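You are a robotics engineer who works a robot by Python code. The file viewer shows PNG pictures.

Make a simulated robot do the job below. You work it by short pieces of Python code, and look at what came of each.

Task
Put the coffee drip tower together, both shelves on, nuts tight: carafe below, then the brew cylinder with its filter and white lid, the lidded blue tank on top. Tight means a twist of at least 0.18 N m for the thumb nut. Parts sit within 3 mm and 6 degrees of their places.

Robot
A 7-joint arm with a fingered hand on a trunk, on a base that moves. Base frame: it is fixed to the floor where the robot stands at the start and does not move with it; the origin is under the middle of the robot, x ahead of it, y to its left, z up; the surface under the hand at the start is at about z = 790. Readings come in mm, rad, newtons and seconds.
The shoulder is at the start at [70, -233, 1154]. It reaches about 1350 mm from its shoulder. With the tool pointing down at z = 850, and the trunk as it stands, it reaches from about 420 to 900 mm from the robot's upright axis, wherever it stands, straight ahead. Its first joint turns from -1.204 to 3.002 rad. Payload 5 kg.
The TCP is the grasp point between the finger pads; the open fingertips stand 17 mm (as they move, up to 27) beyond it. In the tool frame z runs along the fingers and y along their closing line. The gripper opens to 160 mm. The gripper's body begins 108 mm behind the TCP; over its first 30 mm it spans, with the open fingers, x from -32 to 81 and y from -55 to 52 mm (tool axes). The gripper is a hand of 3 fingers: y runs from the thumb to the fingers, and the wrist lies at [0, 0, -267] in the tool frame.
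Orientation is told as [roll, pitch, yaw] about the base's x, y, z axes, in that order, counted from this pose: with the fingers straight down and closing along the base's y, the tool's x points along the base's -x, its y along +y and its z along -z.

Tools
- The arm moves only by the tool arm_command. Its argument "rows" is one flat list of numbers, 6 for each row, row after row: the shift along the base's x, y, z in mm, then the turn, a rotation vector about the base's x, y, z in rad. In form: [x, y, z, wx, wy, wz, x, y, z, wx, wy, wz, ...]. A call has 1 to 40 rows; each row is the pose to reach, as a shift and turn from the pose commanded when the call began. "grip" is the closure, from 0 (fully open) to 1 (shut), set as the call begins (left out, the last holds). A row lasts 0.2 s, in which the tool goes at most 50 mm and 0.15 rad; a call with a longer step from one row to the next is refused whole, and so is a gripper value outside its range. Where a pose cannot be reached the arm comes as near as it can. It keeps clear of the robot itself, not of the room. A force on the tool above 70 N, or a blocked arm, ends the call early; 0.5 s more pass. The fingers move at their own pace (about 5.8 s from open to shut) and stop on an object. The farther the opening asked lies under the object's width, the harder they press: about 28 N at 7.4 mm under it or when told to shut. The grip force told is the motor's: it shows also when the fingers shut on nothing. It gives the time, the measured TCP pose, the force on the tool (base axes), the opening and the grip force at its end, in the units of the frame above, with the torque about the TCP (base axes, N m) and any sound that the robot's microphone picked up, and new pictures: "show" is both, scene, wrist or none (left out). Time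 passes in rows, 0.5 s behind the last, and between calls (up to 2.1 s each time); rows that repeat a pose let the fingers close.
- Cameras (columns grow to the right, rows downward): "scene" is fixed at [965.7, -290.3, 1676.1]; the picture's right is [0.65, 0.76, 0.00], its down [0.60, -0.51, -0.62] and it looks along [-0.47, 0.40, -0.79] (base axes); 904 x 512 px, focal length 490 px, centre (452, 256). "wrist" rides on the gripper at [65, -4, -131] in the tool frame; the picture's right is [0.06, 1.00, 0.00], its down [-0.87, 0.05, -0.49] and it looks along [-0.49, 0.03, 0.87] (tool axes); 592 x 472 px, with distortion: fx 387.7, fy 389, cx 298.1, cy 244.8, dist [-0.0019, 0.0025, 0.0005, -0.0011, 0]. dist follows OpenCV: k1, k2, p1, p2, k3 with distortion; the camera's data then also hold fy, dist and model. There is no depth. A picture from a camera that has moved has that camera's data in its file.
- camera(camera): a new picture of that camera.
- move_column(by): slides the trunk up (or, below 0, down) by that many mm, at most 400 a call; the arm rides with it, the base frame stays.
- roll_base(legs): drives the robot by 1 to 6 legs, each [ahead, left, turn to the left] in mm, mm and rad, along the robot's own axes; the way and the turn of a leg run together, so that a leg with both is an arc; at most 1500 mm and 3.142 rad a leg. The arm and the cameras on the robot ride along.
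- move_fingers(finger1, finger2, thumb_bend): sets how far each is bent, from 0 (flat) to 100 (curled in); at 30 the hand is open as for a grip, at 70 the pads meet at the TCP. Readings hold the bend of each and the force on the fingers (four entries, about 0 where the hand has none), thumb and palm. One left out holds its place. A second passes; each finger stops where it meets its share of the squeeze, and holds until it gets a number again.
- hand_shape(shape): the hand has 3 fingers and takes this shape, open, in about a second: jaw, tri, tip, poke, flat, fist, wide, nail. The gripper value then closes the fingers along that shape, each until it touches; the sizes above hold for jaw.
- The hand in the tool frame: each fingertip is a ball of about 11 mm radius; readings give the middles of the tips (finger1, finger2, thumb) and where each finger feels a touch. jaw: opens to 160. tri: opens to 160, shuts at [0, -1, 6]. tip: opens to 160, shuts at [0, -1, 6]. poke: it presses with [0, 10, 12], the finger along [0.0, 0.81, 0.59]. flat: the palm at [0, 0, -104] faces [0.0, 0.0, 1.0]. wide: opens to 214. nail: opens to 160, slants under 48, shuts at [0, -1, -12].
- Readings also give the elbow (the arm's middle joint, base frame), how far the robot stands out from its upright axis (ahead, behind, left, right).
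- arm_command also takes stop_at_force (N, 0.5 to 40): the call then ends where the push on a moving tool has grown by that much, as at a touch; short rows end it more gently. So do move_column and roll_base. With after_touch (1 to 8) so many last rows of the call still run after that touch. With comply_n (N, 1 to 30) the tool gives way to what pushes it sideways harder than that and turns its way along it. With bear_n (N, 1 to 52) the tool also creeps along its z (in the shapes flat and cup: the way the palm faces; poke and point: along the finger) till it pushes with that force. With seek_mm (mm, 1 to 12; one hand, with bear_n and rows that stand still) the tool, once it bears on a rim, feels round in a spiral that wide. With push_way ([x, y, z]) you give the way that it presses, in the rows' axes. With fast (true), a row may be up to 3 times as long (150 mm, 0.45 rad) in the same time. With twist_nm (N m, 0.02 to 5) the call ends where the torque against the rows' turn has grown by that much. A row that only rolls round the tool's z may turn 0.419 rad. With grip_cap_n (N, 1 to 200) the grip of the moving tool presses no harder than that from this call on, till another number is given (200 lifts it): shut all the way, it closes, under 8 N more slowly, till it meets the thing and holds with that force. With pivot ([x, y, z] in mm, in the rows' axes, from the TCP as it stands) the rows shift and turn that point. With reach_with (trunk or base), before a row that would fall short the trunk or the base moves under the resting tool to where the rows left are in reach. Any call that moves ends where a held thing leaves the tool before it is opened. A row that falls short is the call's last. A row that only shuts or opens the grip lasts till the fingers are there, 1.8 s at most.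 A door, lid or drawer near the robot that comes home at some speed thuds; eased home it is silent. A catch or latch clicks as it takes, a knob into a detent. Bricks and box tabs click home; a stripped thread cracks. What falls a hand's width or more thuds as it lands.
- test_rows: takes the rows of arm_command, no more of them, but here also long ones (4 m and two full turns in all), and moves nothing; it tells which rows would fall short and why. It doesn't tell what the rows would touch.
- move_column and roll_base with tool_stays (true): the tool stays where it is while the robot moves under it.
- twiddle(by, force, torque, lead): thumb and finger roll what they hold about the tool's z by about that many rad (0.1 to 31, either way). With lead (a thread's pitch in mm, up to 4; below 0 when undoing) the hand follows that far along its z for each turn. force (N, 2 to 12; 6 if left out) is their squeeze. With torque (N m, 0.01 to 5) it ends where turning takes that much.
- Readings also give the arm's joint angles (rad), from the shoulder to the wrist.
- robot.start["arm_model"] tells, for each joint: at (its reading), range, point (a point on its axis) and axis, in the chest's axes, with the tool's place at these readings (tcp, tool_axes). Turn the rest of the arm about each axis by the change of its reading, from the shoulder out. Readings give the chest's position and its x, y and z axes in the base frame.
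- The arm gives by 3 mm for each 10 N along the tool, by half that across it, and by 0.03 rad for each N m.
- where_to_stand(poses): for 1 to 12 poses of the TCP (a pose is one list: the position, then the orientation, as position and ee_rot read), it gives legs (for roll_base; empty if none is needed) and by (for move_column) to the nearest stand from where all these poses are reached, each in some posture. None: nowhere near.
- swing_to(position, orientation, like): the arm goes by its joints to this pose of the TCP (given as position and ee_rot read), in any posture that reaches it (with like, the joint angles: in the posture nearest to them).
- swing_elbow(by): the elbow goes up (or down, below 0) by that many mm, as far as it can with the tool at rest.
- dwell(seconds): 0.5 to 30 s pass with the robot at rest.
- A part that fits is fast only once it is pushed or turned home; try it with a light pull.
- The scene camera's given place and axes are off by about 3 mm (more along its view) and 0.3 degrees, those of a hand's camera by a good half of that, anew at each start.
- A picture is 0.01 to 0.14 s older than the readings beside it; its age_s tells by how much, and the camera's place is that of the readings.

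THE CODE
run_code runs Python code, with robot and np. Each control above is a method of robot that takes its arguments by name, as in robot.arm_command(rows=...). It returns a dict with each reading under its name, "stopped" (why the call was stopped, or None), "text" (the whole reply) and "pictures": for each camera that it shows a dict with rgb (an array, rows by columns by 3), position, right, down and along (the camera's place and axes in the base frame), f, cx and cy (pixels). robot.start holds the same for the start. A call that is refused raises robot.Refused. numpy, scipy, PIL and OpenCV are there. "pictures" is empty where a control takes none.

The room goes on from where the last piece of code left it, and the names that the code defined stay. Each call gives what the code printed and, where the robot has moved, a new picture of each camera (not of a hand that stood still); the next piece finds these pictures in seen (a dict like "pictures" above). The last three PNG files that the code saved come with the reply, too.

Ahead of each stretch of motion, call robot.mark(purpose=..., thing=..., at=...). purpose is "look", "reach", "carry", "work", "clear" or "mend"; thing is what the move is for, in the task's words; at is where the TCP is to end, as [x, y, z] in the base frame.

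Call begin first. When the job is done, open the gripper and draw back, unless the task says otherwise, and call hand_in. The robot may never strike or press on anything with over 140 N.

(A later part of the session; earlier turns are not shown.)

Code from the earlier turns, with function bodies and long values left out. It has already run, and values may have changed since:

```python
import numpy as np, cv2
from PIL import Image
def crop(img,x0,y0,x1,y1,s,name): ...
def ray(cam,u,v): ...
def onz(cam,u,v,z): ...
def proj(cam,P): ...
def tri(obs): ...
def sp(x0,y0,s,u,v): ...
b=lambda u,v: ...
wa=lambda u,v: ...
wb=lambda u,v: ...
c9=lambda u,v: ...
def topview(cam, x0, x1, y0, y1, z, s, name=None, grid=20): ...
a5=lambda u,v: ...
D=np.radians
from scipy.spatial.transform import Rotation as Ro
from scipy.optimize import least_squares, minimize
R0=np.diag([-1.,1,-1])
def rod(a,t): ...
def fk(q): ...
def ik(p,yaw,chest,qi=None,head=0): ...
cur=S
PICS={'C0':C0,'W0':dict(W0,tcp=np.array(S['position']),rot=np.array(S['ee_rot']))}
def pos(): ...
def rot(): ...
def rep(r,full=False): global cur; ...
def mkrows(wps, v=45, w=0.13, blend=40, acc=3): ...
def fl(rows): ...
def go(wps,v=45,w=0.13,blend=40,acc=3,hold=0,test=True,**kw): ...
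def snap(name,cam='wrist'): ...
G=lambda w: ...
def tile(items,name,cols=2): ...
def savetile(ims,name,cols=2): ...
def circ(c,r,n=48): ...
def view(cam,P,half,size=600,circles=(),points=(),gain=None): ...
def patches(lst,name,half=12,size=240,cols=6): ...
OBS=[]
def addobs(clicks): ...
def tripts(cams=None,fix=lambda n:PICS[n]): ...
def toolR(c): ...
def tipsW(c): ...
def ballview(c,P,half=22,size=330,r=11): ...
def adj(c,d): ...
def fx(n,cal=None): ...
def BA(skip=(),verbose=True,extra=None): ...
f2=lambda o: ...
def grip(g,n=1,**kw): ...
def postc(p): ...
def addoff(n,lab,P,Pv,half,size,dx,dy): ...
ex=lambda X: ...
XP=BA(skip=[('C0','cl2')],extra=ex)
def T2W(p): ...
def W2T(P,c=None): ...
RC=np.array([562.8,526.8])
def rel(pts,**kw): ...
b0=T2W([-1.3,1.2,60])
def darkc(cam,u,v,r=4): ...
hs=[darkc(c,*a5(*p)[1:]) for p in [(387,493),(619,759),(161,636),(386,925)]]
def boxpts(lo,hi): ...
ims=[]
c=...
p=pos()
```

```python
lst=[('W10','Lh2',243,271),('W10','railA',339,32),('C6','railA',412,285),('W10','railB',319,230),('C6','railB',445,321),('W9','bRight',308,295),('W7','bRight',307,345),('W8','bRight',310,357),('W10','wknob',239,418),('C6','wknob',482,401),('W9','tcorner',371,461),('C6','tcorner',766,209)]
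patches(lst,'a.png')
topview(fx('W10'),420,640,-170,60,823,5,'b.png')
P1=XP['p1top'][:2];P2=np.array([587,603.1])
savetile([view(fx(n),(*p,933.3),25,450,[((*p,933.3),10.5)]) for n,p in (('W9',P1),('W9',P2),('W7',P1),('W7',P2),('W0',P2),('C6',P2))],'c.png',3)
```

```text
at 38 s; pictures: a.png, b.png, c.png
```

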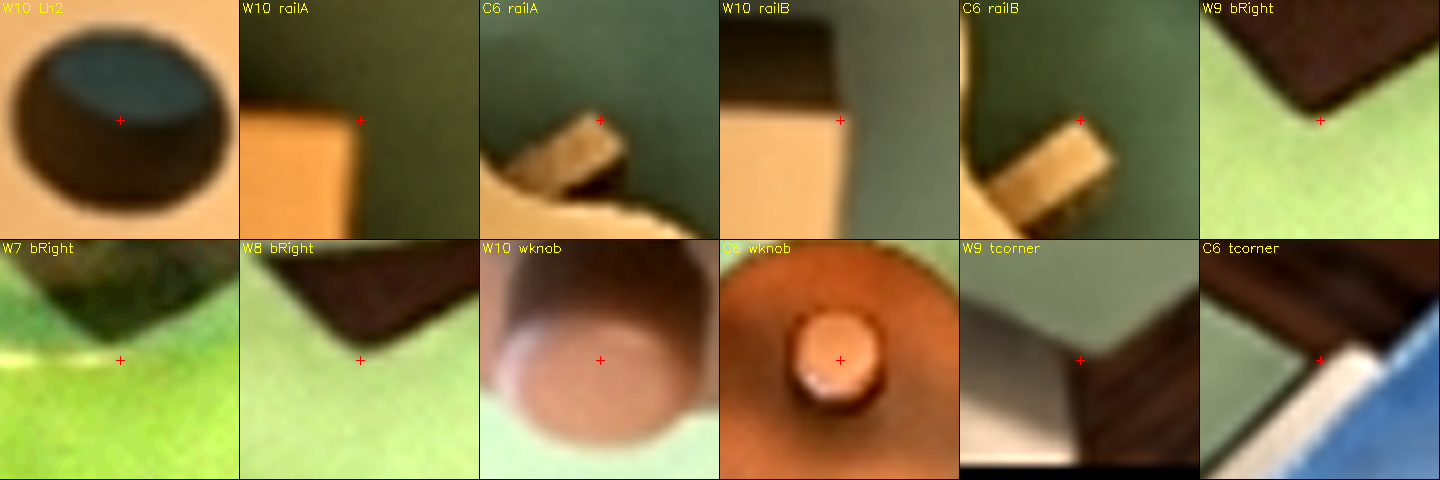

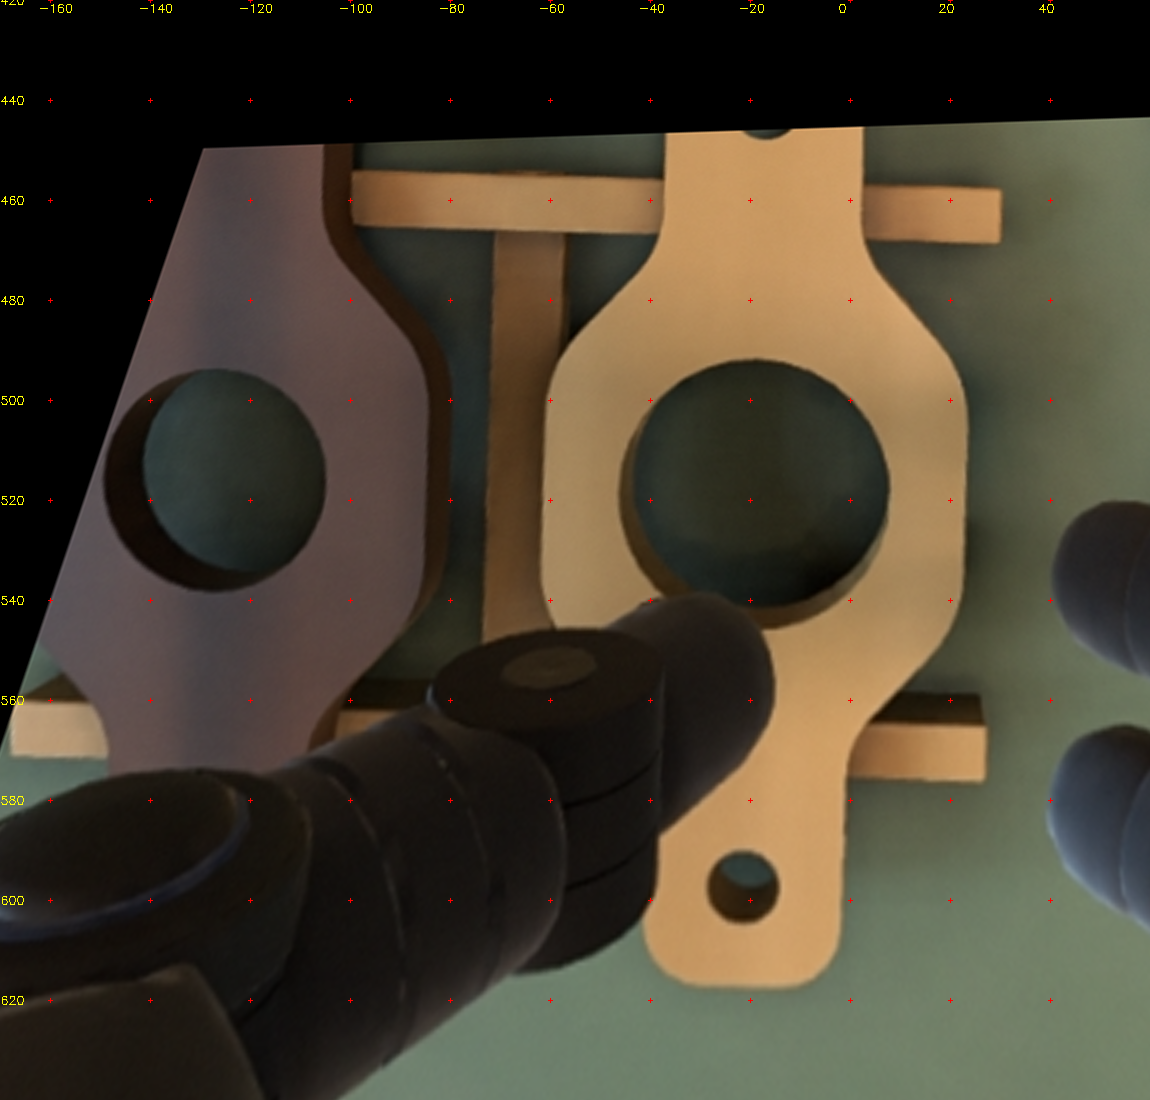

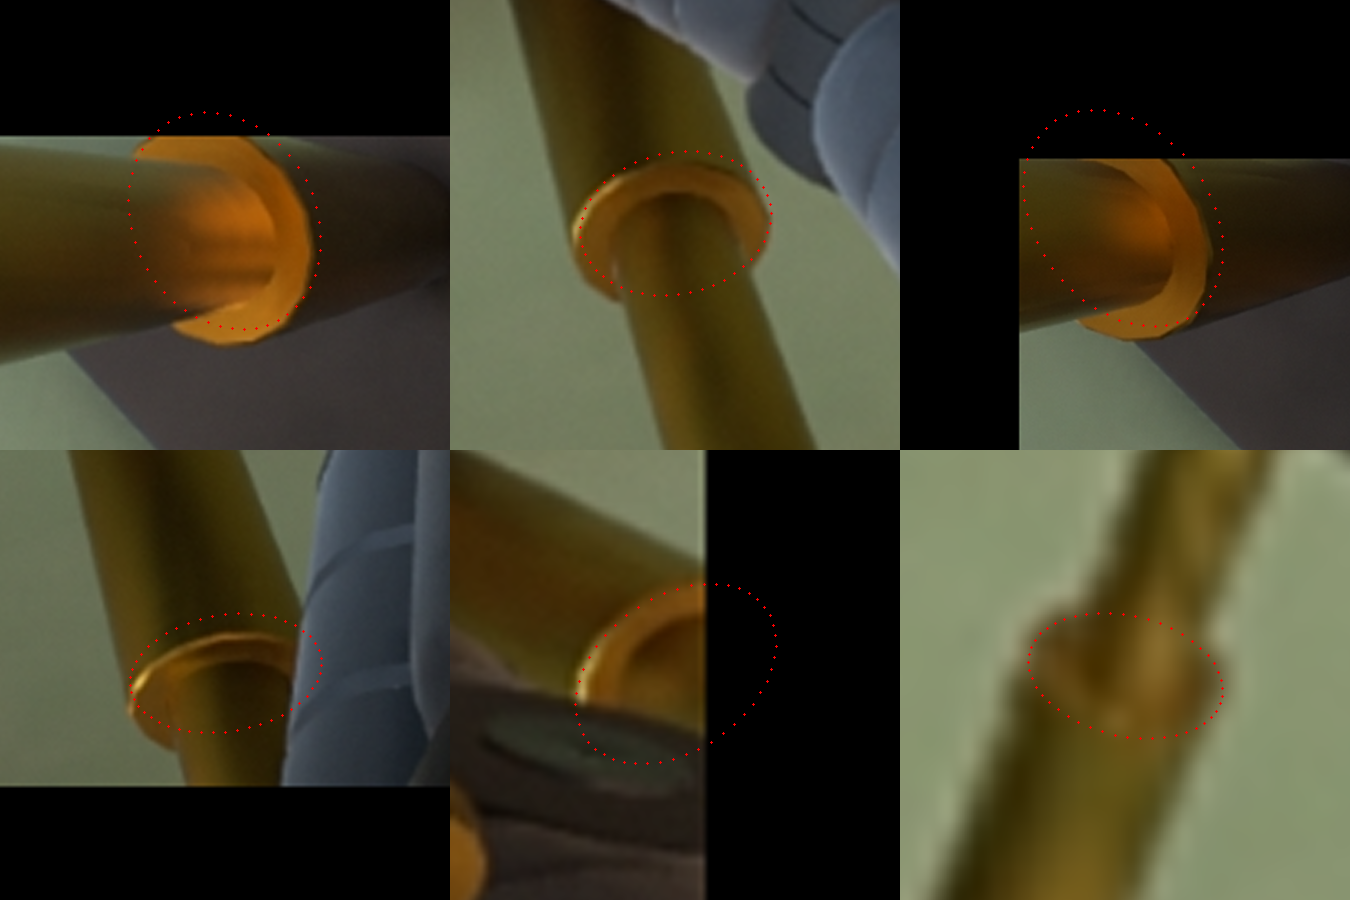

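```python
addobs([(121,121),(358,117),(591,111),(852,111),(1082,117),(1314,126),(108,352),(363,354),(601,383),(835,354)])
OBS.append(('C6','Lh2',*hs[1]))
for n,l,p,dx,dy in (('W9','p1s1',P1,-7,15),('W9','p2s1',P2,-5,8),('W7','p1s1',P1,-10,13),('W7','p2s1',P2,0,18),('W0','p2s1',P2,0,-2),('C6','p2s1',P2,0,-6)):
    addoff(n,l,(*p,933.3),(*p,933.3),25,450,dx,dy)
OBS.append(('W10','Lh1',*proj(fx('W10'),(440.4,-16.8,823))));OBS.append(('C6','Lh1',*hs[0]))
addoff('W7','ring',(*RC,818.5),(*RC,828),50,800,-4,13)
ex=lambda X:np.array([X['rackR'][2]-X['rackL'][2],X['bNear'][2]-X['bRight'][2],X['bNear'][2]-X['bFar'][2],*(X['rackR']-X['rackRf'])[:2],*(X['p1top']-X['p1s1'])[:2],*(X['p1top']-X['p1s2'])[:2]*3,X['Lh1'][2]-X['Lh2'][2],X['railA'][2]-X['railB'][2],X['p1s1'][2]-X['p2s1'][2],*((X['p1s1']+X['p2s1'])/2-X['ring'])[:2],np.linalg.norm(X['p1s1']-X['p2s1'])-np.linalg.norm(X['Lh1']-X['Lh2'])])/0.3
XP=BA(skip=[('C0','cl2')],extra=ex)
for a,b_ in (('p1s1','p2s1'),('Lh1','Lh2')):
    d=XP[b_]-XP[a];print(np.linalg.norm(d),np.degrees(np.arctan2(d[1],d[0])))
for n in PICS:
    c=PICS[n]
    if 'dist' in c: R=toolR(c);print(n,R.T@(c['position']-c['tcp']),R.T@c['along'],R.T@c['right'])
```

```text
cost 25.5867513899942 s [ 0.561 -0.339  0.04  -4.659  1.192  1.468] w [ 0.736 -0.106 -3.622  0.079  1.299  0.657]
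W0 [-0.2  1.2  0.3 -0.3  1.  -1.2]
W1 [ 0.   0.4  0.2 -1.1  0.1  0.3]
W2 [-0.1 -0.6 -0.6  0.6  0.1 -0.2]
W3 [ 0.2 -0.2 -0.   0.3  0.1  0.8]
W6 [-0.   0.4  0.1 -0.3 -0.1 -1. ]
W4 [ 0.3  0.1 -0.1 -0.2  0.6 -0.2]
W10 [-0.3 -0.1 -0.   0.3 -0.6  0.5]
W9 [ 0.3 -0.3 -0.6  0.4  0.   0.8]
W7 [ 0.2 -0.6  0.3  0.3 -0.5  0.2]
W8 [-0.3 -0.   0.   0.1 -0.5  0.1]
rackR [592.2 175.7 841.5] [('C0', 0.4), ('W0', 0.2), ('W1', 0.2), ('W2', 0.2), ('W3', 0.1)]
rackRf [591.9 175.7 789.5] [('C0', 0.3), ('W0', 0.3), ('W1', 0.1), ('W2', 0.0), ('W3', 0.1)]
rackL [592.4  86.1 841.5] [('C0', 0.2), ('W2', 0.1), ('W3', 0.1)]
bNear [600.9 401.4 813.2] [('C0', 0.7), ('W0', 0.5), ('W1', 0.3)]
bRight [666.6 608.8 813.2] [('C0', 0.4), ('W0', 0.3), ('W1', 0.3), ('W9', 0.1), ('W7', 0.2), ('W8', 0.1)]
bFar [524.7 652.4 813.3] [('C0', 0.4), ('W0', 0.2), ('W6', 0.4)]
lidc [762.3 476.4 807.9] [('C0', 0.3), ('W0', 0.1), ('W1', 0.1)]
cl1 [856.7 254.6 800.1] [('C0', 0.4), ('W0', 0.3), ('W1', 0.3), ('W2', 0.2), ('W3', 0.2), ('W4', 0.1)]
cl2 [1033.4  214.9  842.2] [('W0', 0.3), ('W1', 0.2), ('W2', 0.3), ('W3', 0.2)]
p1top [ 538.7  450.5 1112.8] [('W6', 0.3), ('W0', 0.2), ('C6', 0.1)]
p1s2 [ 538.7  450.6 1089. ] [('W6', 0.2), ('W0', 0.1), ('C6', 0.2)]
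p1s1 [538.8 450.6 934.1] [('W6', 0.6), ('W0', 0.2), ('C6', 0.1), ('W9', 0.2), ('W7', 0.0)]
ring [562.9 526.7 820.1] [('W6', 0.1), ('W0', 0.1), ('W1', 0.2), ('C0', 0.4), ('W7', 0.1)]
Lh2 [599.  -22.3 818.9] [('W10', 0.1), ('C6', 0.1)]
railA [457.2  31.9 806.6] [('W10', 0.0), ('C6', 0.3)]
railB [572.6  28.6 806.6] [('W10', 0.2), ('C6', 0.5)]
wknob [748.  -31.5 821.3] [('W10', 0.2), ('C6', 0.5)]
p2s1 [586.9 602.7 934.1] [('W9', 0.2), ('W7', 0.1), ('W0', 0.0), ('C6', 0.2)]
Lh1 [439.6 -17.2 818.9] [('W10', 0.1), ('C6', 0.2)]
159.45277744352805 72.45273992074343
159.5174229650669 -1.8323701157906993
W0 [  66.215   -3.6   -128.299] [-0.489  0.029  0.872] [0.061 0.998 0.001]
W1 [  66.449   -2.609 -128.848] [-0.491  0.028  0.871] [0.06  0.998 0.002]
W2 [  64.31    -4.349 -128.74 ] [-0.493  0.03   0.87 ] [0.062 0.998 0.   ]
W3 [  64.758   -3.728 -130.114] [-0.492  0.029  0.87 ] [0.062 0.998 0.002]
W4 [  65.857   -4.266 -129.803] [-0.49   0.03   0.871] [0.063 0.998 0.001]
W5 [  65.865   -4.135 -129.803] [-0.49   0.029  0.871] [0.061 0.998 0.001]
W6 [  64.147   -3.707 -129.418] [-0.49   0.029  0.871] [0.062 0.998 0.001]
W7 [  64.201   -4.516 -130.524] [-0.49   0.033  0.871] [ 0.066  0.998 -0.001]
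W8 [  65.655   -4.2   -129.927] [-0.491  0.032  0.871] [0.066 0.998 0.   ]
W9 [  64.041   -4.269 -129.753] [-0.49   0.029  0.872] [0.061 0.998 0.001]
W10 [  65.169   -2.797 -130.195] [-0.492  0.029  0.87 ] [0.062 0.998 0.002]
at 38 s; pictures: none, as the robot has not moved
```

```python
ws=[c for c in PICS.values() if 'dist' in c]
HEt=np.mean([toolR(c).T@(c['position']-c['tcp']) for c in ws],0)
HER=Ro.from_matrix([toolR(c).T@np.stack([c['right'],c['down'],c['along']],1) for c in ws]).mean().as_matrix()
def camtcp(c):
    R=Ro.from_matrix(np.stack([c['right'],c['down'],c['along']],1)).as_matrix()@HER.T
    return c['position']-R@HEt,Ro.from_matrix(R@R0).as_euler('xyz')
def look(name,scene=True):
    global cur
    c=snap('W'+name);p,e=camtcp(c);c['tcp_read']=c['tcp'];c['rot_read']=c['rot'];c['tcp']=p;c['rot']=e
    cur=dict(cur,position=p,ee_rot=e);print('  cam-derived',p.round(1),np.degrees(e).round(2))
    if scene: snap('C'+name,'scene')
    return fx('W'+name)
robot.mark(purpose='reach',thing='lower shelf',at=[520.4,15.4,818.7])
go([((520.4,15.4,860),-1.8),((520.4,15.4,818.7),-1.8)],v=25,grip=G(30))
c=look('11')
topview(c,440,640,-100,70,819,5,'a.png')
```

```text
t 39.3 p [521.7, 16.3, 819.7] rot [ 0.06  0.06 -1.83] F [0.3, 1.0, -0.5] T [-0.01, 0.01, -0.01] w 29.6 gf 0.1 ff [0.0, 0.1, 0.0, 0.1, 0.1, 0.0]  
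   joints allow a turn about the tool's z of [2.094, -4.014]
  cam-derived [521.7  15.9 820.4] [ 0.03 -0.09 -2.02]
at 39 s; pictures: scene, wrist, a.png
```

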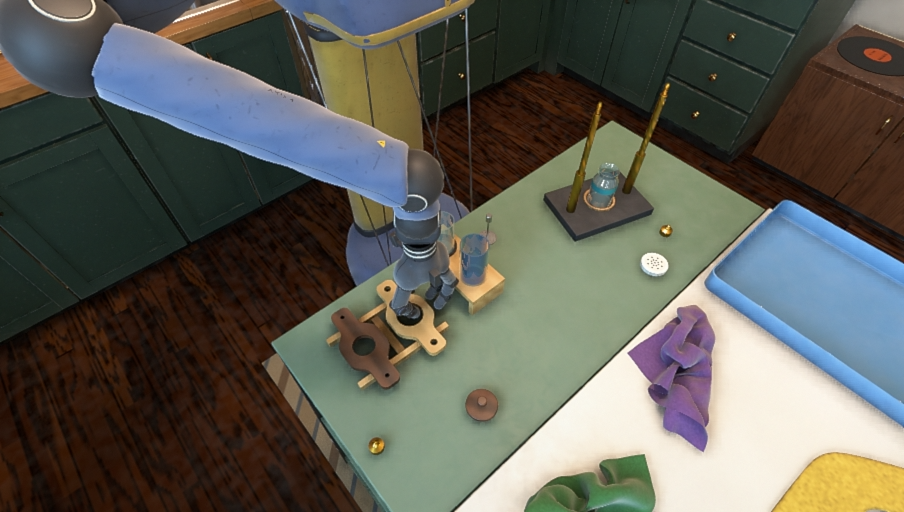

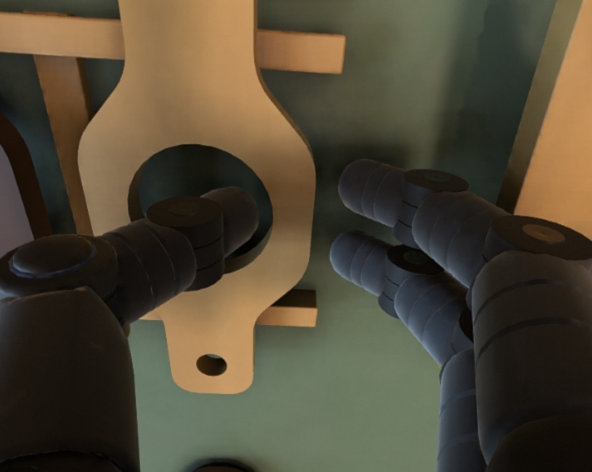

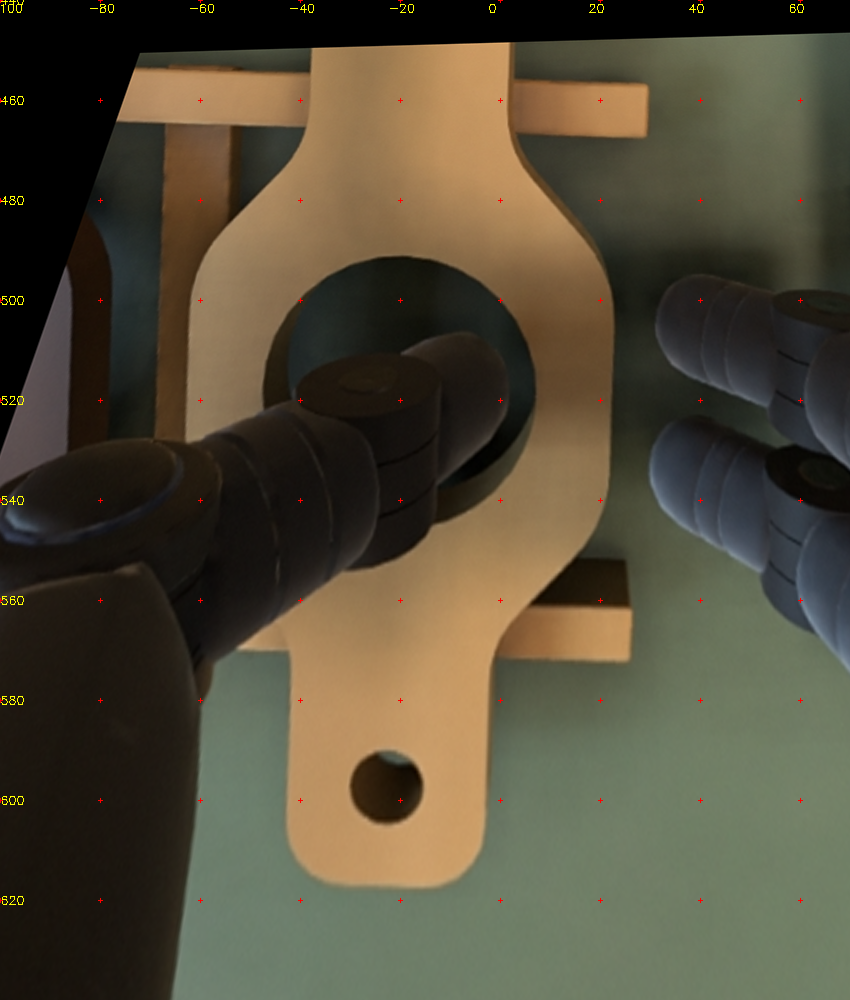

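```python
r=rel([(-1.4,-1.2,-3.3)]*6,grip=1.0,grip_cap_n=25);print(r['fingertips'])
c=look('12')
topview(c,440,640,-100,70,817.3,5,'a.png')
```

```text
t 41.6 p [517.7, 16.7, 818.2] rot [ 0.17  0.06 -1.83] F [-0.8, 0.4, -0.6] T [0.01, -0.01, 0.01] w 8.8 gf 24.4 ff [11.7, 10.5, 0.1, 0.0, 22.2, 0.0]  
   mean force [-0.08, 0.13, 0.13]
   touch [[13.0, 7.0, 5.3], [-13.1, 7.4, 4.7], [1.4, -6.2, 5.0]]
   joints allow a turn about the tool's z of [2.094, -3.84]
[[15.1, 14.4, 5.7], [-15.1, 14.8, 6.2], [0.9, -13.9, 4.3]]
  cam-derived [519.   17.2 818.4] [ 0.13 -0.07 -1.79]
at 42 s; pictures: scene, wrist, a.png
```

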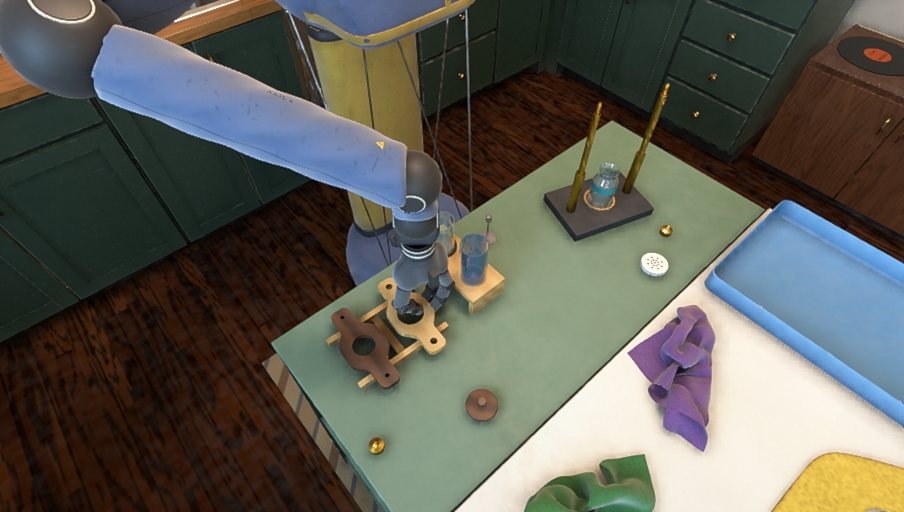

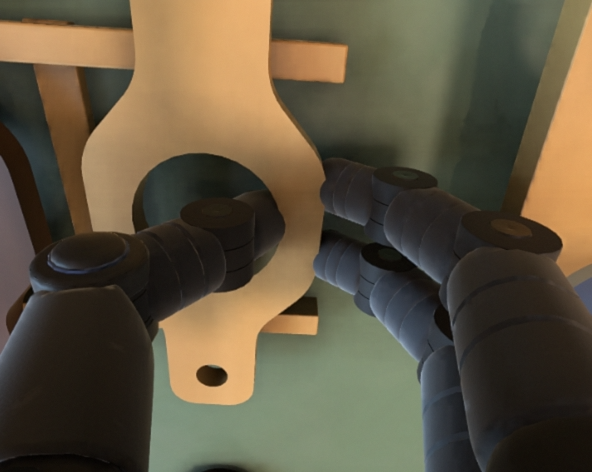

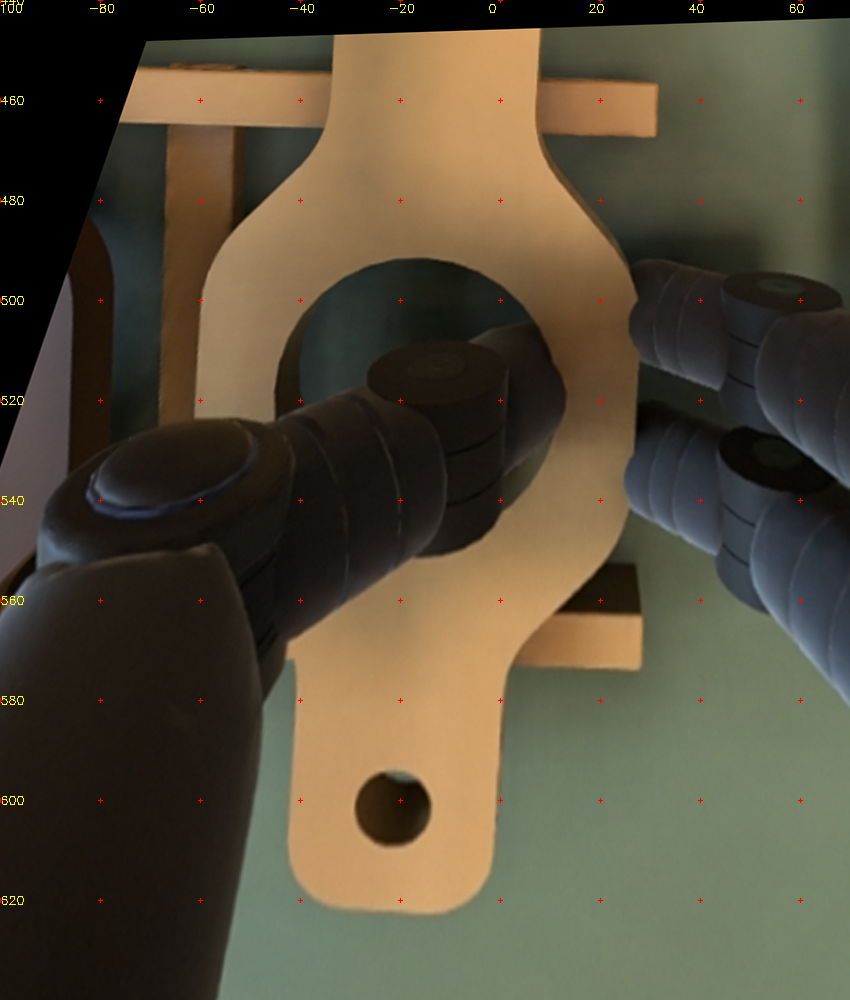

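```python
from scipy.ndimage import map_coordinates, gaussian_filter, gaussian_filter1d
def edgefind(img,uv,nrm,rng_=5,sign=-1,minc=6):
    # img float 2D; along nrm the value falls (sign -1), rises (+1) or either (0)
    t=np.arange(-rng_,rng_+.01,.25);X=uv[:,None,:]+t[None,:,None]*nrm[:,None,:]
    if img.ndim==3:
        g=np.sqrt(sum(gaussian_filter1d(map_coordinates(img[...,k],[X[...,1],X[...,0]],order=1,mode='nearest'),3,axis=1,order=1,mode='nearest')**2 for k in range(3)))*4
    else:
        pr=map_coordinates(img,[X[...,1],X[...,0]],order=1,mode='nearest');g=gaussian_filter1d(pr,3,axis=1,order=1,mode='nearest')*4
        g=g*sign if sign else abs(g)
    k=np.clip(g.argmax(1),1,len(t)-2);i=np.arange(len(uv));a,b_,c_=g[i,k-1],g[i,k],g[i,k+1]
    d=t[k]+.25*np.clip(.5*(a-c_)/(a-2*b_+c_-1e-9),-1,1)
    h,w=img.shape[:2];ok=(b_>minc)&(k>1)&(k<len(t)-2)&(uv[:,0]>3)&(uv[:,0]<w-4)&(uv[:,1]>3)&(uv[:,1]<h-4)
    return uv+d[:,None]*nrm,ok
def fitcircle2(P):
    r=least_squares(lambda x:np.hypot(*(P[:,:2]-x[:2]).T)-x[2],[*P[:,:2].mean(0),10],loss='soft_l1',f_scale=.1);return r.x
c=fx('W11');R_=c['rgb'][...,0].astype(float);G_=c['rgb'][...,1].astype(float)
m=((gaussian_filter(R_,.7)>108)&(gaussian_filter(R_-G_,.7)>16)).astype(np.uint8)
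cn,_=cv2.findContours(m,cv2.RETR_LIST,cv2.CHAIN_APPROX_NONE)
keep=np.zeros_like(m)
for x0,y0,x1,y1 in [(88,62,132,118),(70,150,100,228),(250,4,265,24),(305,170,322,265),(268,255,318,285),(160,326,260,398),(135,138,262,190),(255,180,280,215),(112,3,126,12)]: keep[y0:y1,x0:x1]=1
UV=[];NN=[]
for k in cn:
    if len(k)<40: continue
    k=gaussian_filter1d(k[:,0].astype(float),2.5,axis=0,mode='wrap');tg=np.roll(k,-1,0)-np.roll(k,1,0);tg/=np.linalg.norm(tg,axis=1)[:,None]+1e-9;n=np.c_[-tg[:,1],tg[:,0]]
    s=keep[k[:,1].astype(int),k[:,0].astype(int)]>0;UV.append(k[s][::3]);NN.append(n[s][::3])
UV=np.concatenate(UV);NN=np.concatenate(NN)
wood=lambda c:1.6*c['rgb'][...,0].astype(float)-0.8*c['rgb'][...,1]
E,ok=edgefind(wood(c),UV,NN,3);print(len(UV),ok.sum())
E=E[ok];NN=NN[ok]
A=np.array([onz(c,*e,817.3) for e in E]);B=np.array([onz(c,*e,817.3) for e in E+np.c_[NN[:,1],-NN[:,0]]])
c1=fitcircle2(A[np.hypot(A[:,0]-519,A[:,1]+20.7)<31]);c2=fitcircle2(A[np.hypot(A[:,0]-599,A[:,1]+23)<11]);print(c1,c2,np.hypot(*(c2-c1)[:2]))
ang=np.arctan2(c2[1]-c1[1],c2[0]-c1[0]);print(np.degrees(ang));Rz=Ro.from_euler('z',ang)
ML=Rz.inv().apply(A-[*c1[:2],817.3]);MT=Rz.inv().apply(B-A);MT/=np.linalg.norm(MT,axis=1)[:,None]
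def fitpose(c,M,T,p,R,img,rngs=(14,8,4,3,2),name=None,sign=-1,minc=6):
    x=np.r_[p,0,0,0.]
    W=lambda x,M:(Ro.from_rotvec(x[3:])*R).apply(M)+x[:3]
    for rg in rngs:
        uv=proj(c,W(x,M));tg=proj(c,W(x,M+.3*T))-uv;tg/=np.linalg.norm(tg,axis=1)[:,None];n=np.c_[-tg[:,1],tg[:,0]]
        E,ok=edgefind(img,uv,n,rg,sign,minc)
        r=least_squares(lambda x:((proj(c,W(x,M[ok]))-E[ok])*n[ok]).sum(1),x,loss='cauchy',f_scale=rg/6,x_scale=[1,1,1,.01,.01,.01]);x=r.x
    if name:
        im=cv2.resize(c['rgb'],None,fx=2,fy=2,interpolation=cv2.INTER_CUBIC)
        for q,o in zip(proj(c,W(x,M)),ok): cv2.circle(im,(int(q[0]*2+1),int(q[1]*2+1)),1,(0,255,255) if o else (255,0,0),-1)
        Image.fromarray(im).save(name)
    Rf=Ro.from_rotvec(x[3:])*R
    print('fit',x[:3].round(2),Rf.as_euler('xyz',degrees=True).round(2),'n',ok.sum(),'med',np.median(abs(r.fun)).round(2))
    return x[:3],Rf
fitpose(fx('W10'),ML,MT,[519.3,-19.8,819],Rz,wood(fx('W10')),(4,3,2))
fitpose(fx('W11'),ML,MT,[*c1[:2],817.3],Rz,wood(fx('W11')),(4,3,2),name='a.png')
ps,Rs=fitpose(fx('W12'),ML,MT,[519,-17,820],Rz,wood(fx('W12')),name='b.png')
print(ML[abs(ML[:,0]+66)<4].round(1),ML[abs(ML[:,0]-68)<3].round(1))
```

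```text
214 210
[519.311 -20.59   27.71 ] [599.213 -23.227   7.379] 79.94569875545636
-1.8905200718377433
fit [519.54 -19.8  818.81] [ 0.    0.14 -1.84] n 196 med 0.08
fit [519.31 -20.6  817.32] [ 0.02  0.02 -1.9 ] n 210 med 0.01
fit [518.3  -16.02 820.42] [-0.23 -0.01 -3.31] n 201 med 0.07
[[-68.4 -20.1   0. ]
 [-67.6 -20.1   0. ]
 [-66.9 -20.2   0. ]
 [-66.1 -20.2   0. ]
 [-65.7  20.    0. ]
 [-66.5  20.    0. ]
 [-67.3  20.    0. ]
 [-68.   20.    0. ]
 [-68.8  19.9   0. ]
 [-69.6  20.    0. ]] [[ 65.7 -20.1   0. ]
 [ 67.6 -20.    0. ]
 [ 69.5 -20.1   0. ]
 [ 69.7  20.2   0. ]
 [ 67.7  20.2   0. ]
 [ 65.8  20.1   0. ]]
at 42 s; pictures: a.png, b.png
```

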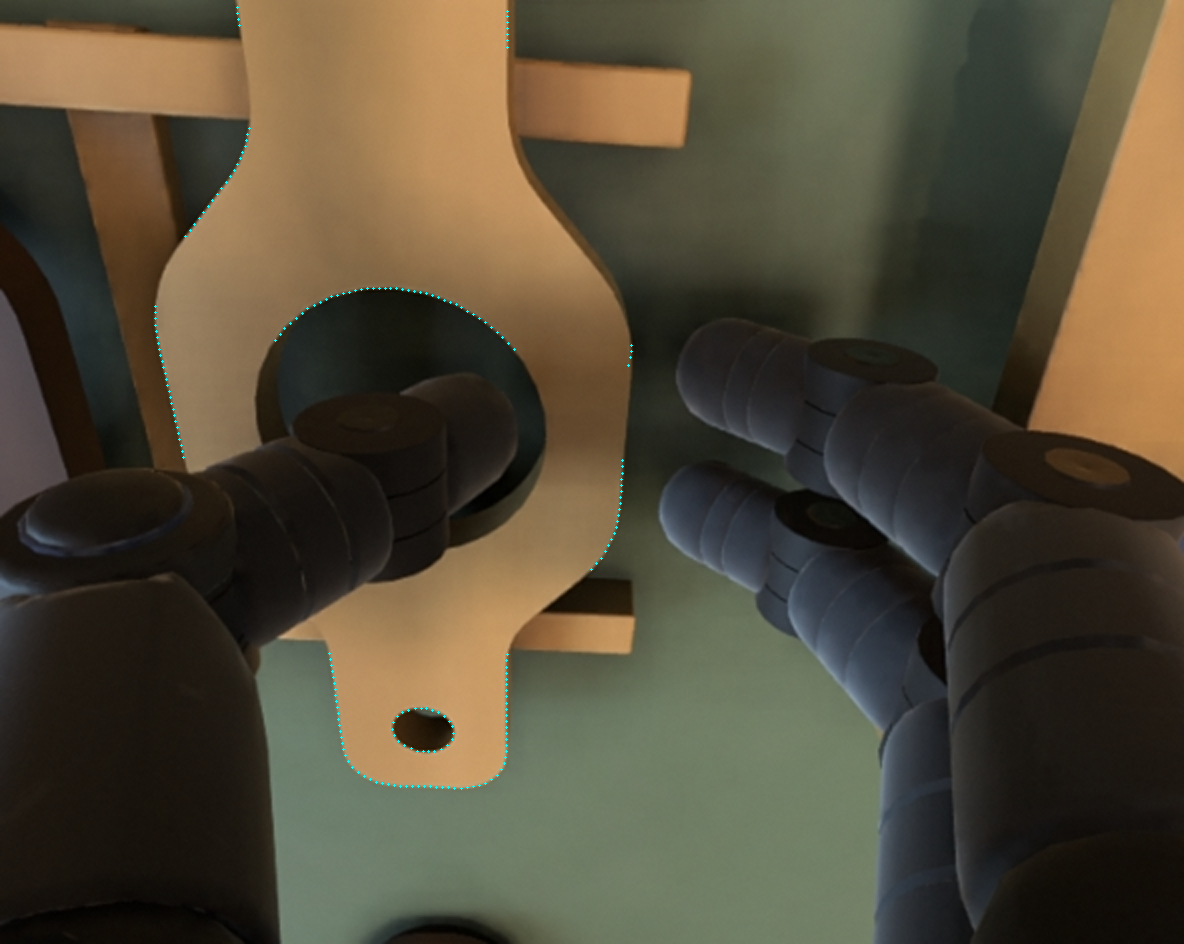

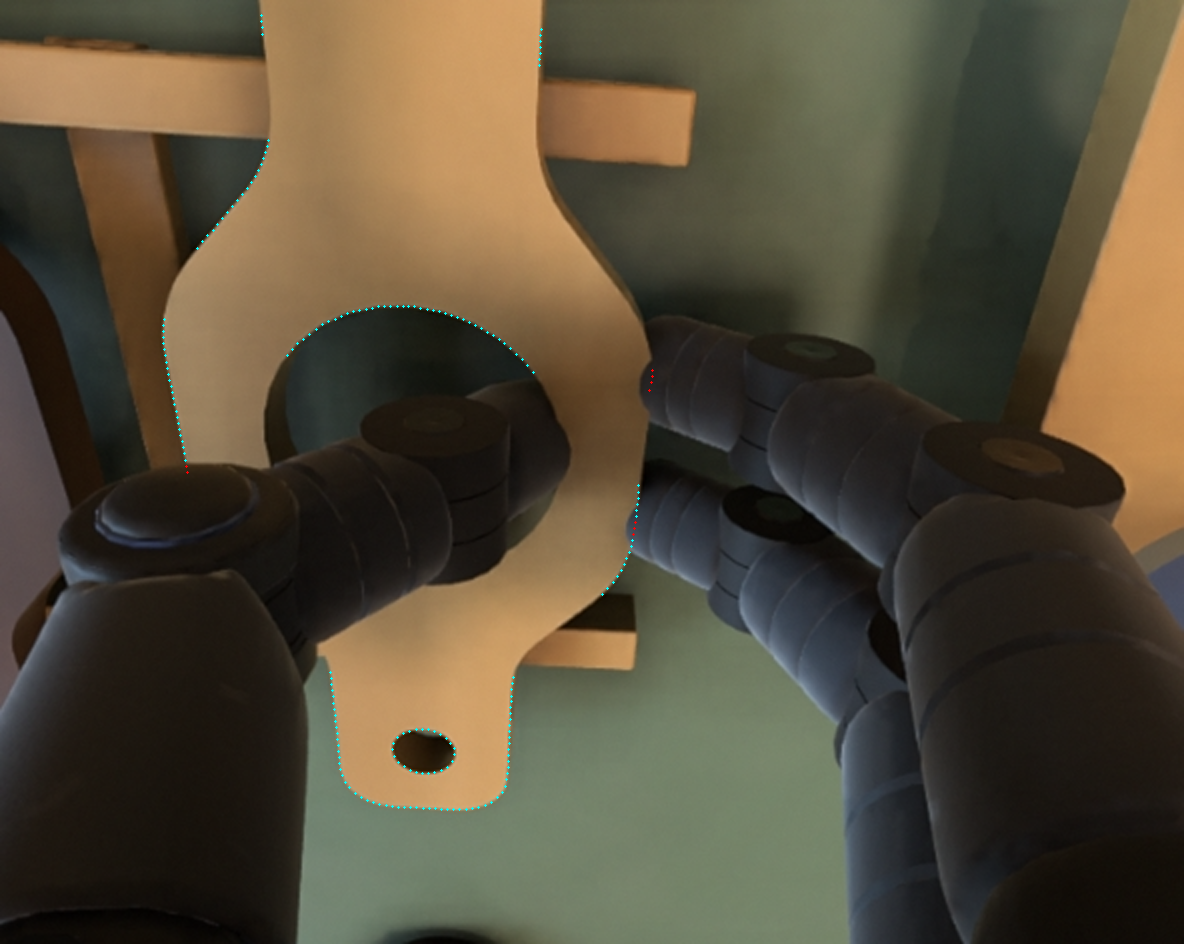

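```python
def inhand(c,ps,Rs):
    Rh=Ro.from_euler('xyz',c['rot']);return Rh.inv().apply(ps-c['tcp']),Rh.inv()*Rs
def handfor(ih,p,R):
    Rh=R*ih[1].inv();return np.array(p)-Rh.apply(ih[0]),Rh
ih=inhand(PICS['W12'],ps,Rs);print(ih[0],ih[1].as_euler('xyz',degrees=True))
RC=np.array([562.9,526.7]);TA=72.45
pt,Rt=handfor(ih,[*RC,1136],Ro.from_euler('z',D(TA)));print(pt,Rt.as_euler('xyz',degrees=True))
robot.mark(purpose='carry',thing='lower shelf',at=[531,536,944])
p=pos()
go([((p[0],p[1],845),-1.8),((p[0],p[1]+5,1020),2),((525,300,1175),None),((pt[0],pt[1],1175),Rt),(pt,Rt)],blend=60,v=42)
c=look('13');print(cur['fingertips'])
Rh=rot();ps,Rs=fitpose(c,ML,MT,pos()+Rh.apply(ih[0]),Rh*ih[1],wood(c),name='a.png')
ih=inhand(c,ps,Rs);print(ih[0],ih[1].as_euler('xyz',degrees=True))
crop(PICS['C13']['rgb'],560,30,720,150,7,'b.png')
```

```text
[  0.33  -33.222   2.095] [-0.367  0.051 -1.522]
[ 530.866  535.562 1134.116] [ 0.365 -0.061 73.971]
t 46.4 p [529.8, 532.6, 1133.2] rot [ 0.   -0.06 74.26] F [-0.8, -0.1, -0.2] T [-0.01, 0.02, 0.03] w 8.8 gf 24.9 ff [11.8, 10.5, 0.0, 0.0, 22.3, 0.0]  
   touch [[13.9, 7.0, 6.5], [-12.6, 6.6, 5.2], [0.6, -5.9, 3.9]]
   joints allow a turn about the tool's z of [2.618, -3.665]
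  cam-derived [ 530.   532.2 1132. ] [ 0.11 -0.07 74.2 ]
[[15.1, 14.4, 5.7], [-15.1, 14.8, 6.2], [0.9, -13.9, 4.3]]
fit [ 561.98  523.39 1134.09] [-0.48 -0.12 72.65] n 194 med 0.09
[  0.28  -33.198   2.143] [-0.589 -0.052 -1.547]
at 46 s; pictures: scene, wrist, a.png, b.png
```

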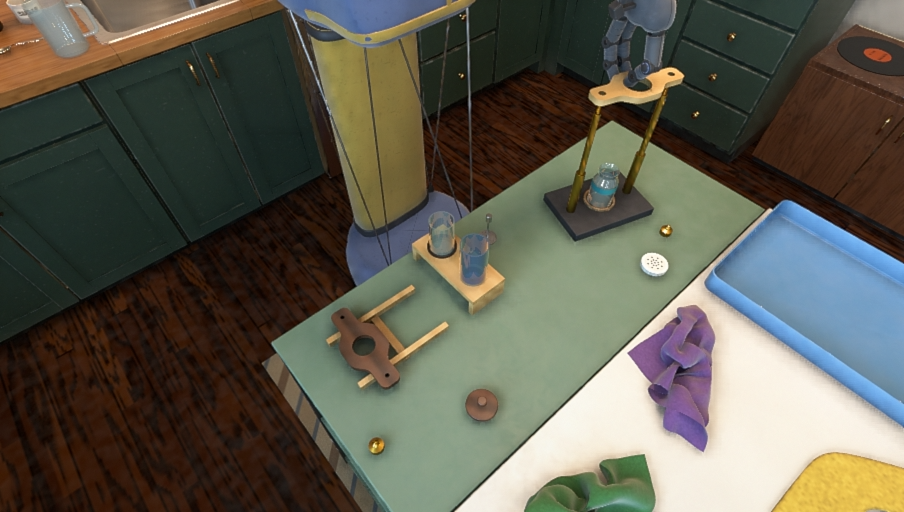

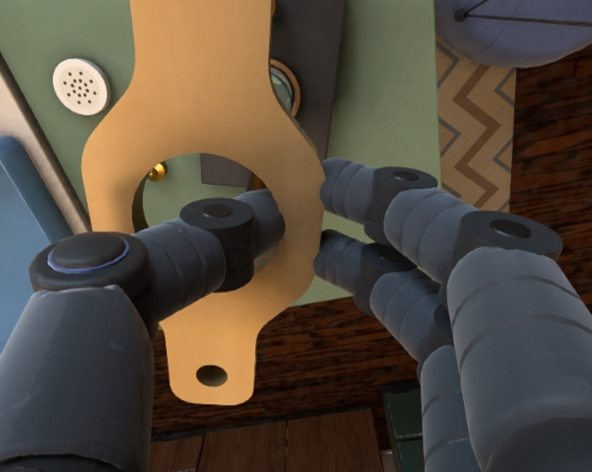

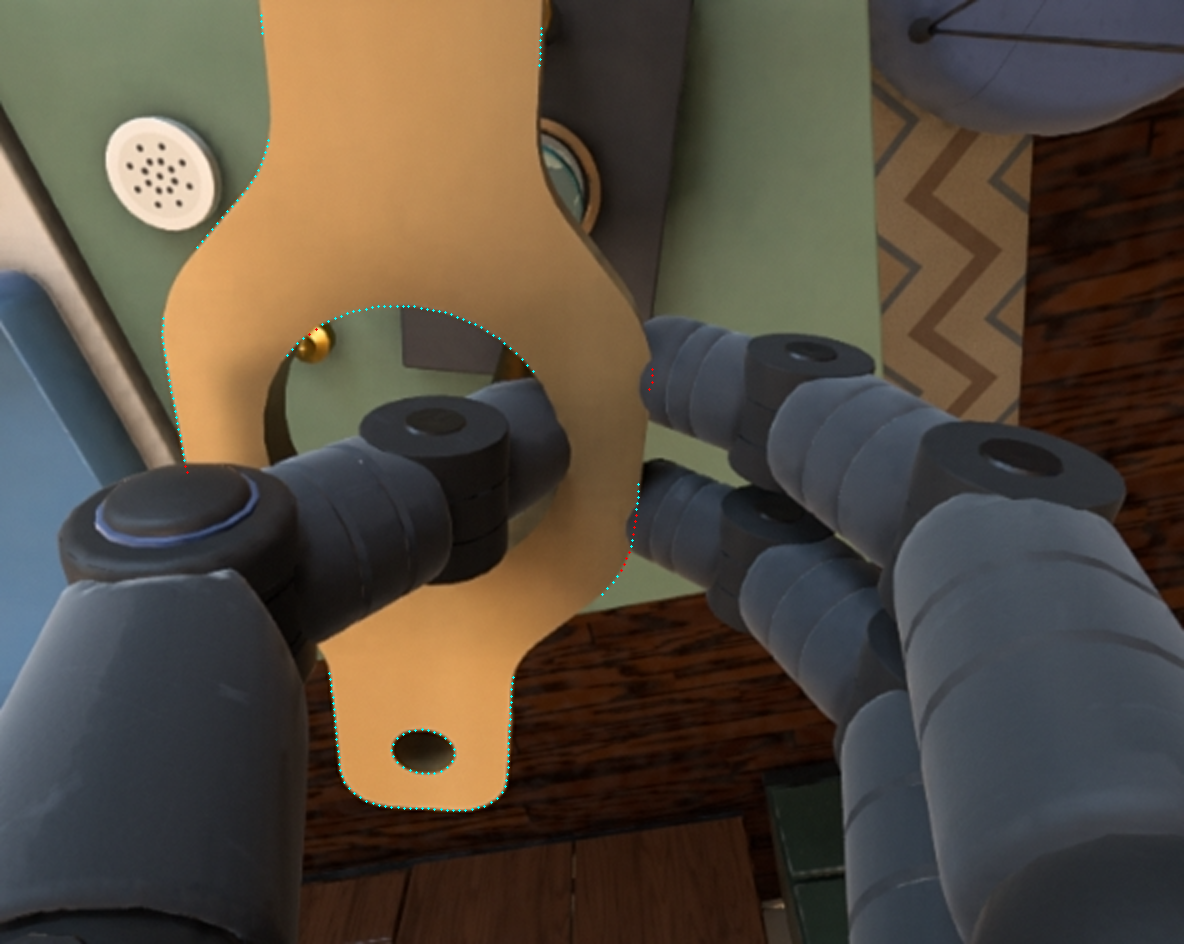

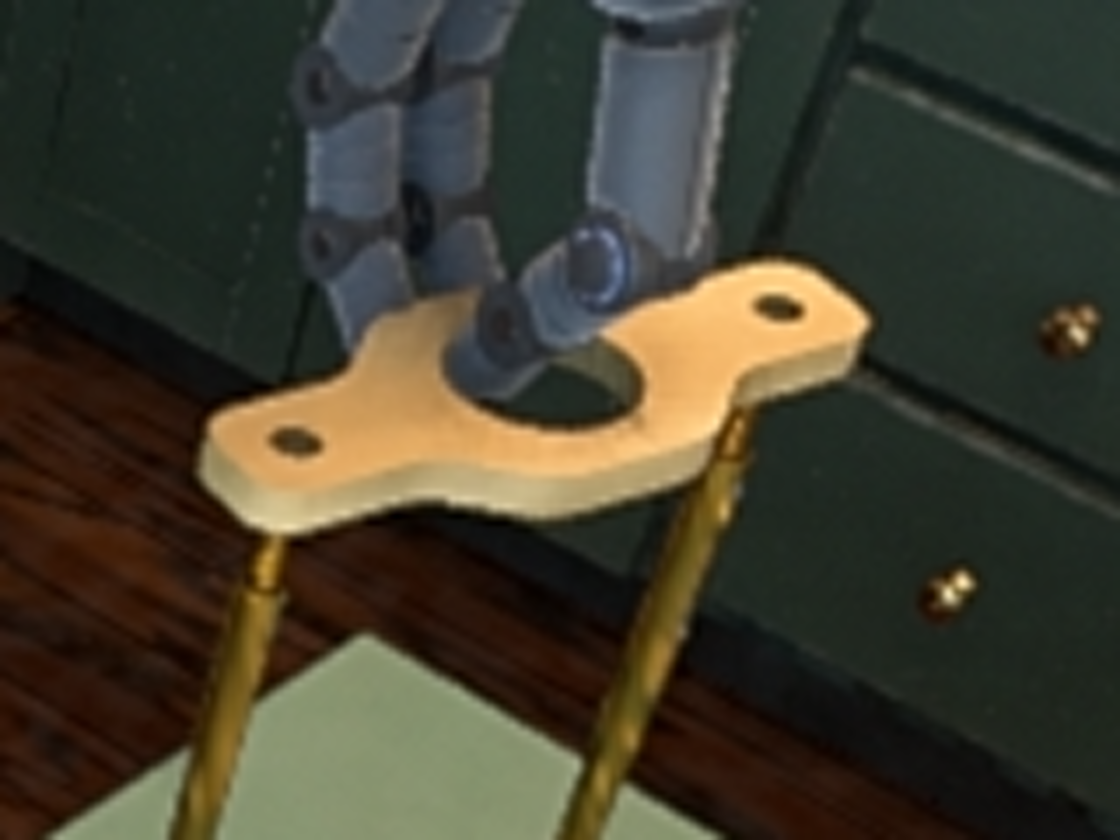

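```python
lst=[]
for k in ('lidc','bRight'):
    u,v=proj(fx('W13'),XP[k]);lst.append(('W13',k,round(u,2),round(v,2)))
for s_ in (-80,80):
    u,v=proj(fx('C13'),ps+Rs.apply([s_,0,0]));lst.append(('C13','h',u,v));print((u,v),darkc(PICS['C13'],u,v,5))
patches(lst,'a.png',cols=4)
savetile([view(fx('W13'),(*RC,819),50,600,[((*RC,819.5),37.5)]),view(fx('W13'),(*P1,934),25,600,[((*P1,934),10.5)])],'b.png')
for u,v in ((295,440),(778,307)): print(onz(fx('C13'),*sp(560,30,7,u,v),1134.5))
```

```text
(np.float64(600.966174449482), np.float64(93.84276611551164)) (np.float64(601.7915893009484), np.float64(92.65965775079039))
(np.float64(670.0323257237997), np.float64(74.64545774861506)) (np.float64(670.9047843506953), np.float64(73.6113598868725))
[ 536.56   450.858 1134.5  ]
[ 584.36   603.964 1134.5  ]
at 46 s; pictures: a.png, b.png
```

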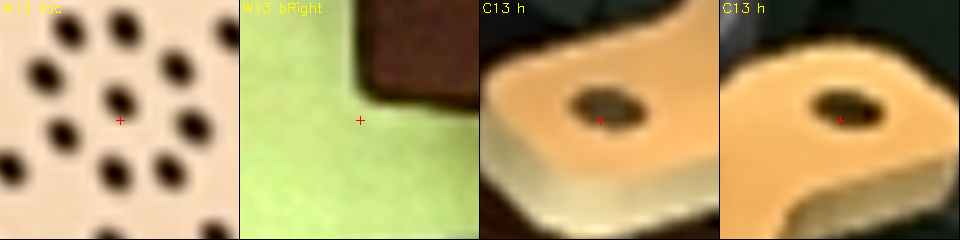

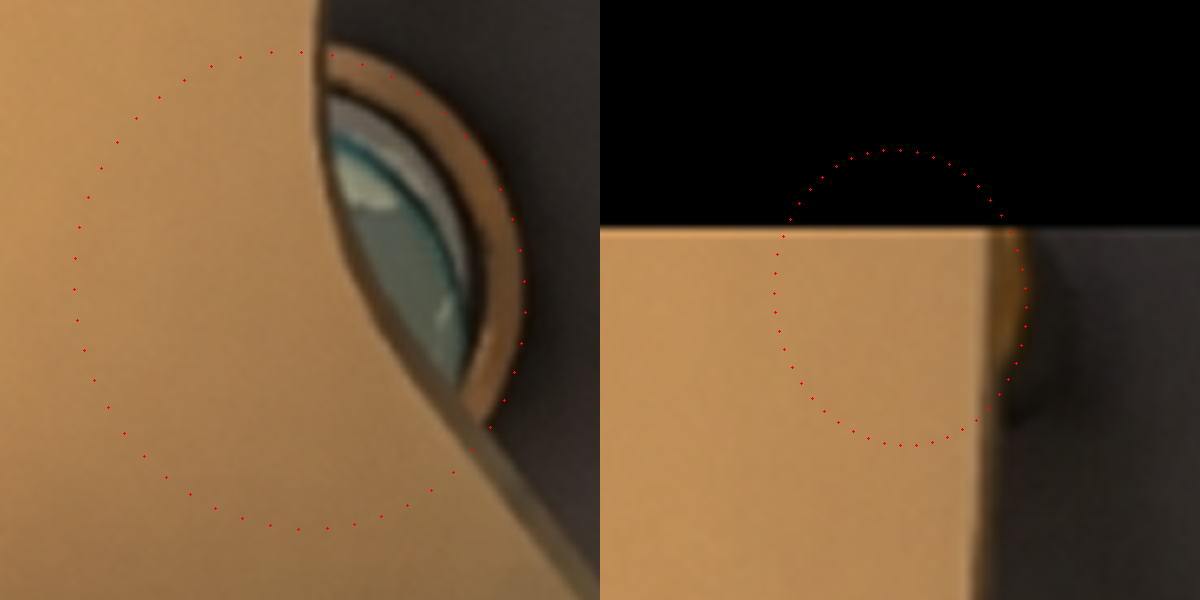

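```python
addobs([(120,102),(357,103)])
wx=Ro.from_euler('z',D(72.6)).apply([D(0.3),0,0])
r=rel([(0.4,1.6,z,wx[0],wx[1],D(-0.15)) for z in (-4,-9,-14,-19,-24,-29)],stop_at_force=5)
c=look('14')
Rh=rot();ps,Rs=fitpose(c,ML,MT,pos()+Rh.apply(ih[0]),Rh*ih[1],wood(c),(4,3,2))
h2=ps+Rs.apply([80,0,0]);h1=ps+Rs.apply([-80,0,0])
savetile([view(cc_,h,16,600,[(h,7.4),(h,4),((*h[:2],1112.8),3)]) for cc_,h in ((c,h2),(fx('C14'),h2),(fx('C14'),h1))]+[view(c,(*P1,934),25,600,[((*P1,934),10.5)])],'a.png')
```

```text
t 48.0 p [531.8, 533.6, 1103.7] rot [ 0.06 -0.06 74.14] F [0.5, 0.5, -0.9] T [0.02, 0.01, 0.0] w 8.8 gf 24.7 ff [11.6, 10.5, 0.0, 0.0, 22.2, 0.1]  
   touch [[14.5, 7.5, 6.6], [-12.7, 7.3, 5.7], [1.4, -5.8, 3.6]]
   joints allow a turn about the tool's z of [2.618, -3.665]
  cam-derived [ 531.   535.5 1104.5] [ 0.19 -0.13 74.24]
fit [ 563.01  526.78 1106.46] [-0.38 -0.18 72.69] n 194 med 0.11
at 48 s; pictures: scene, wrist, a.png
```

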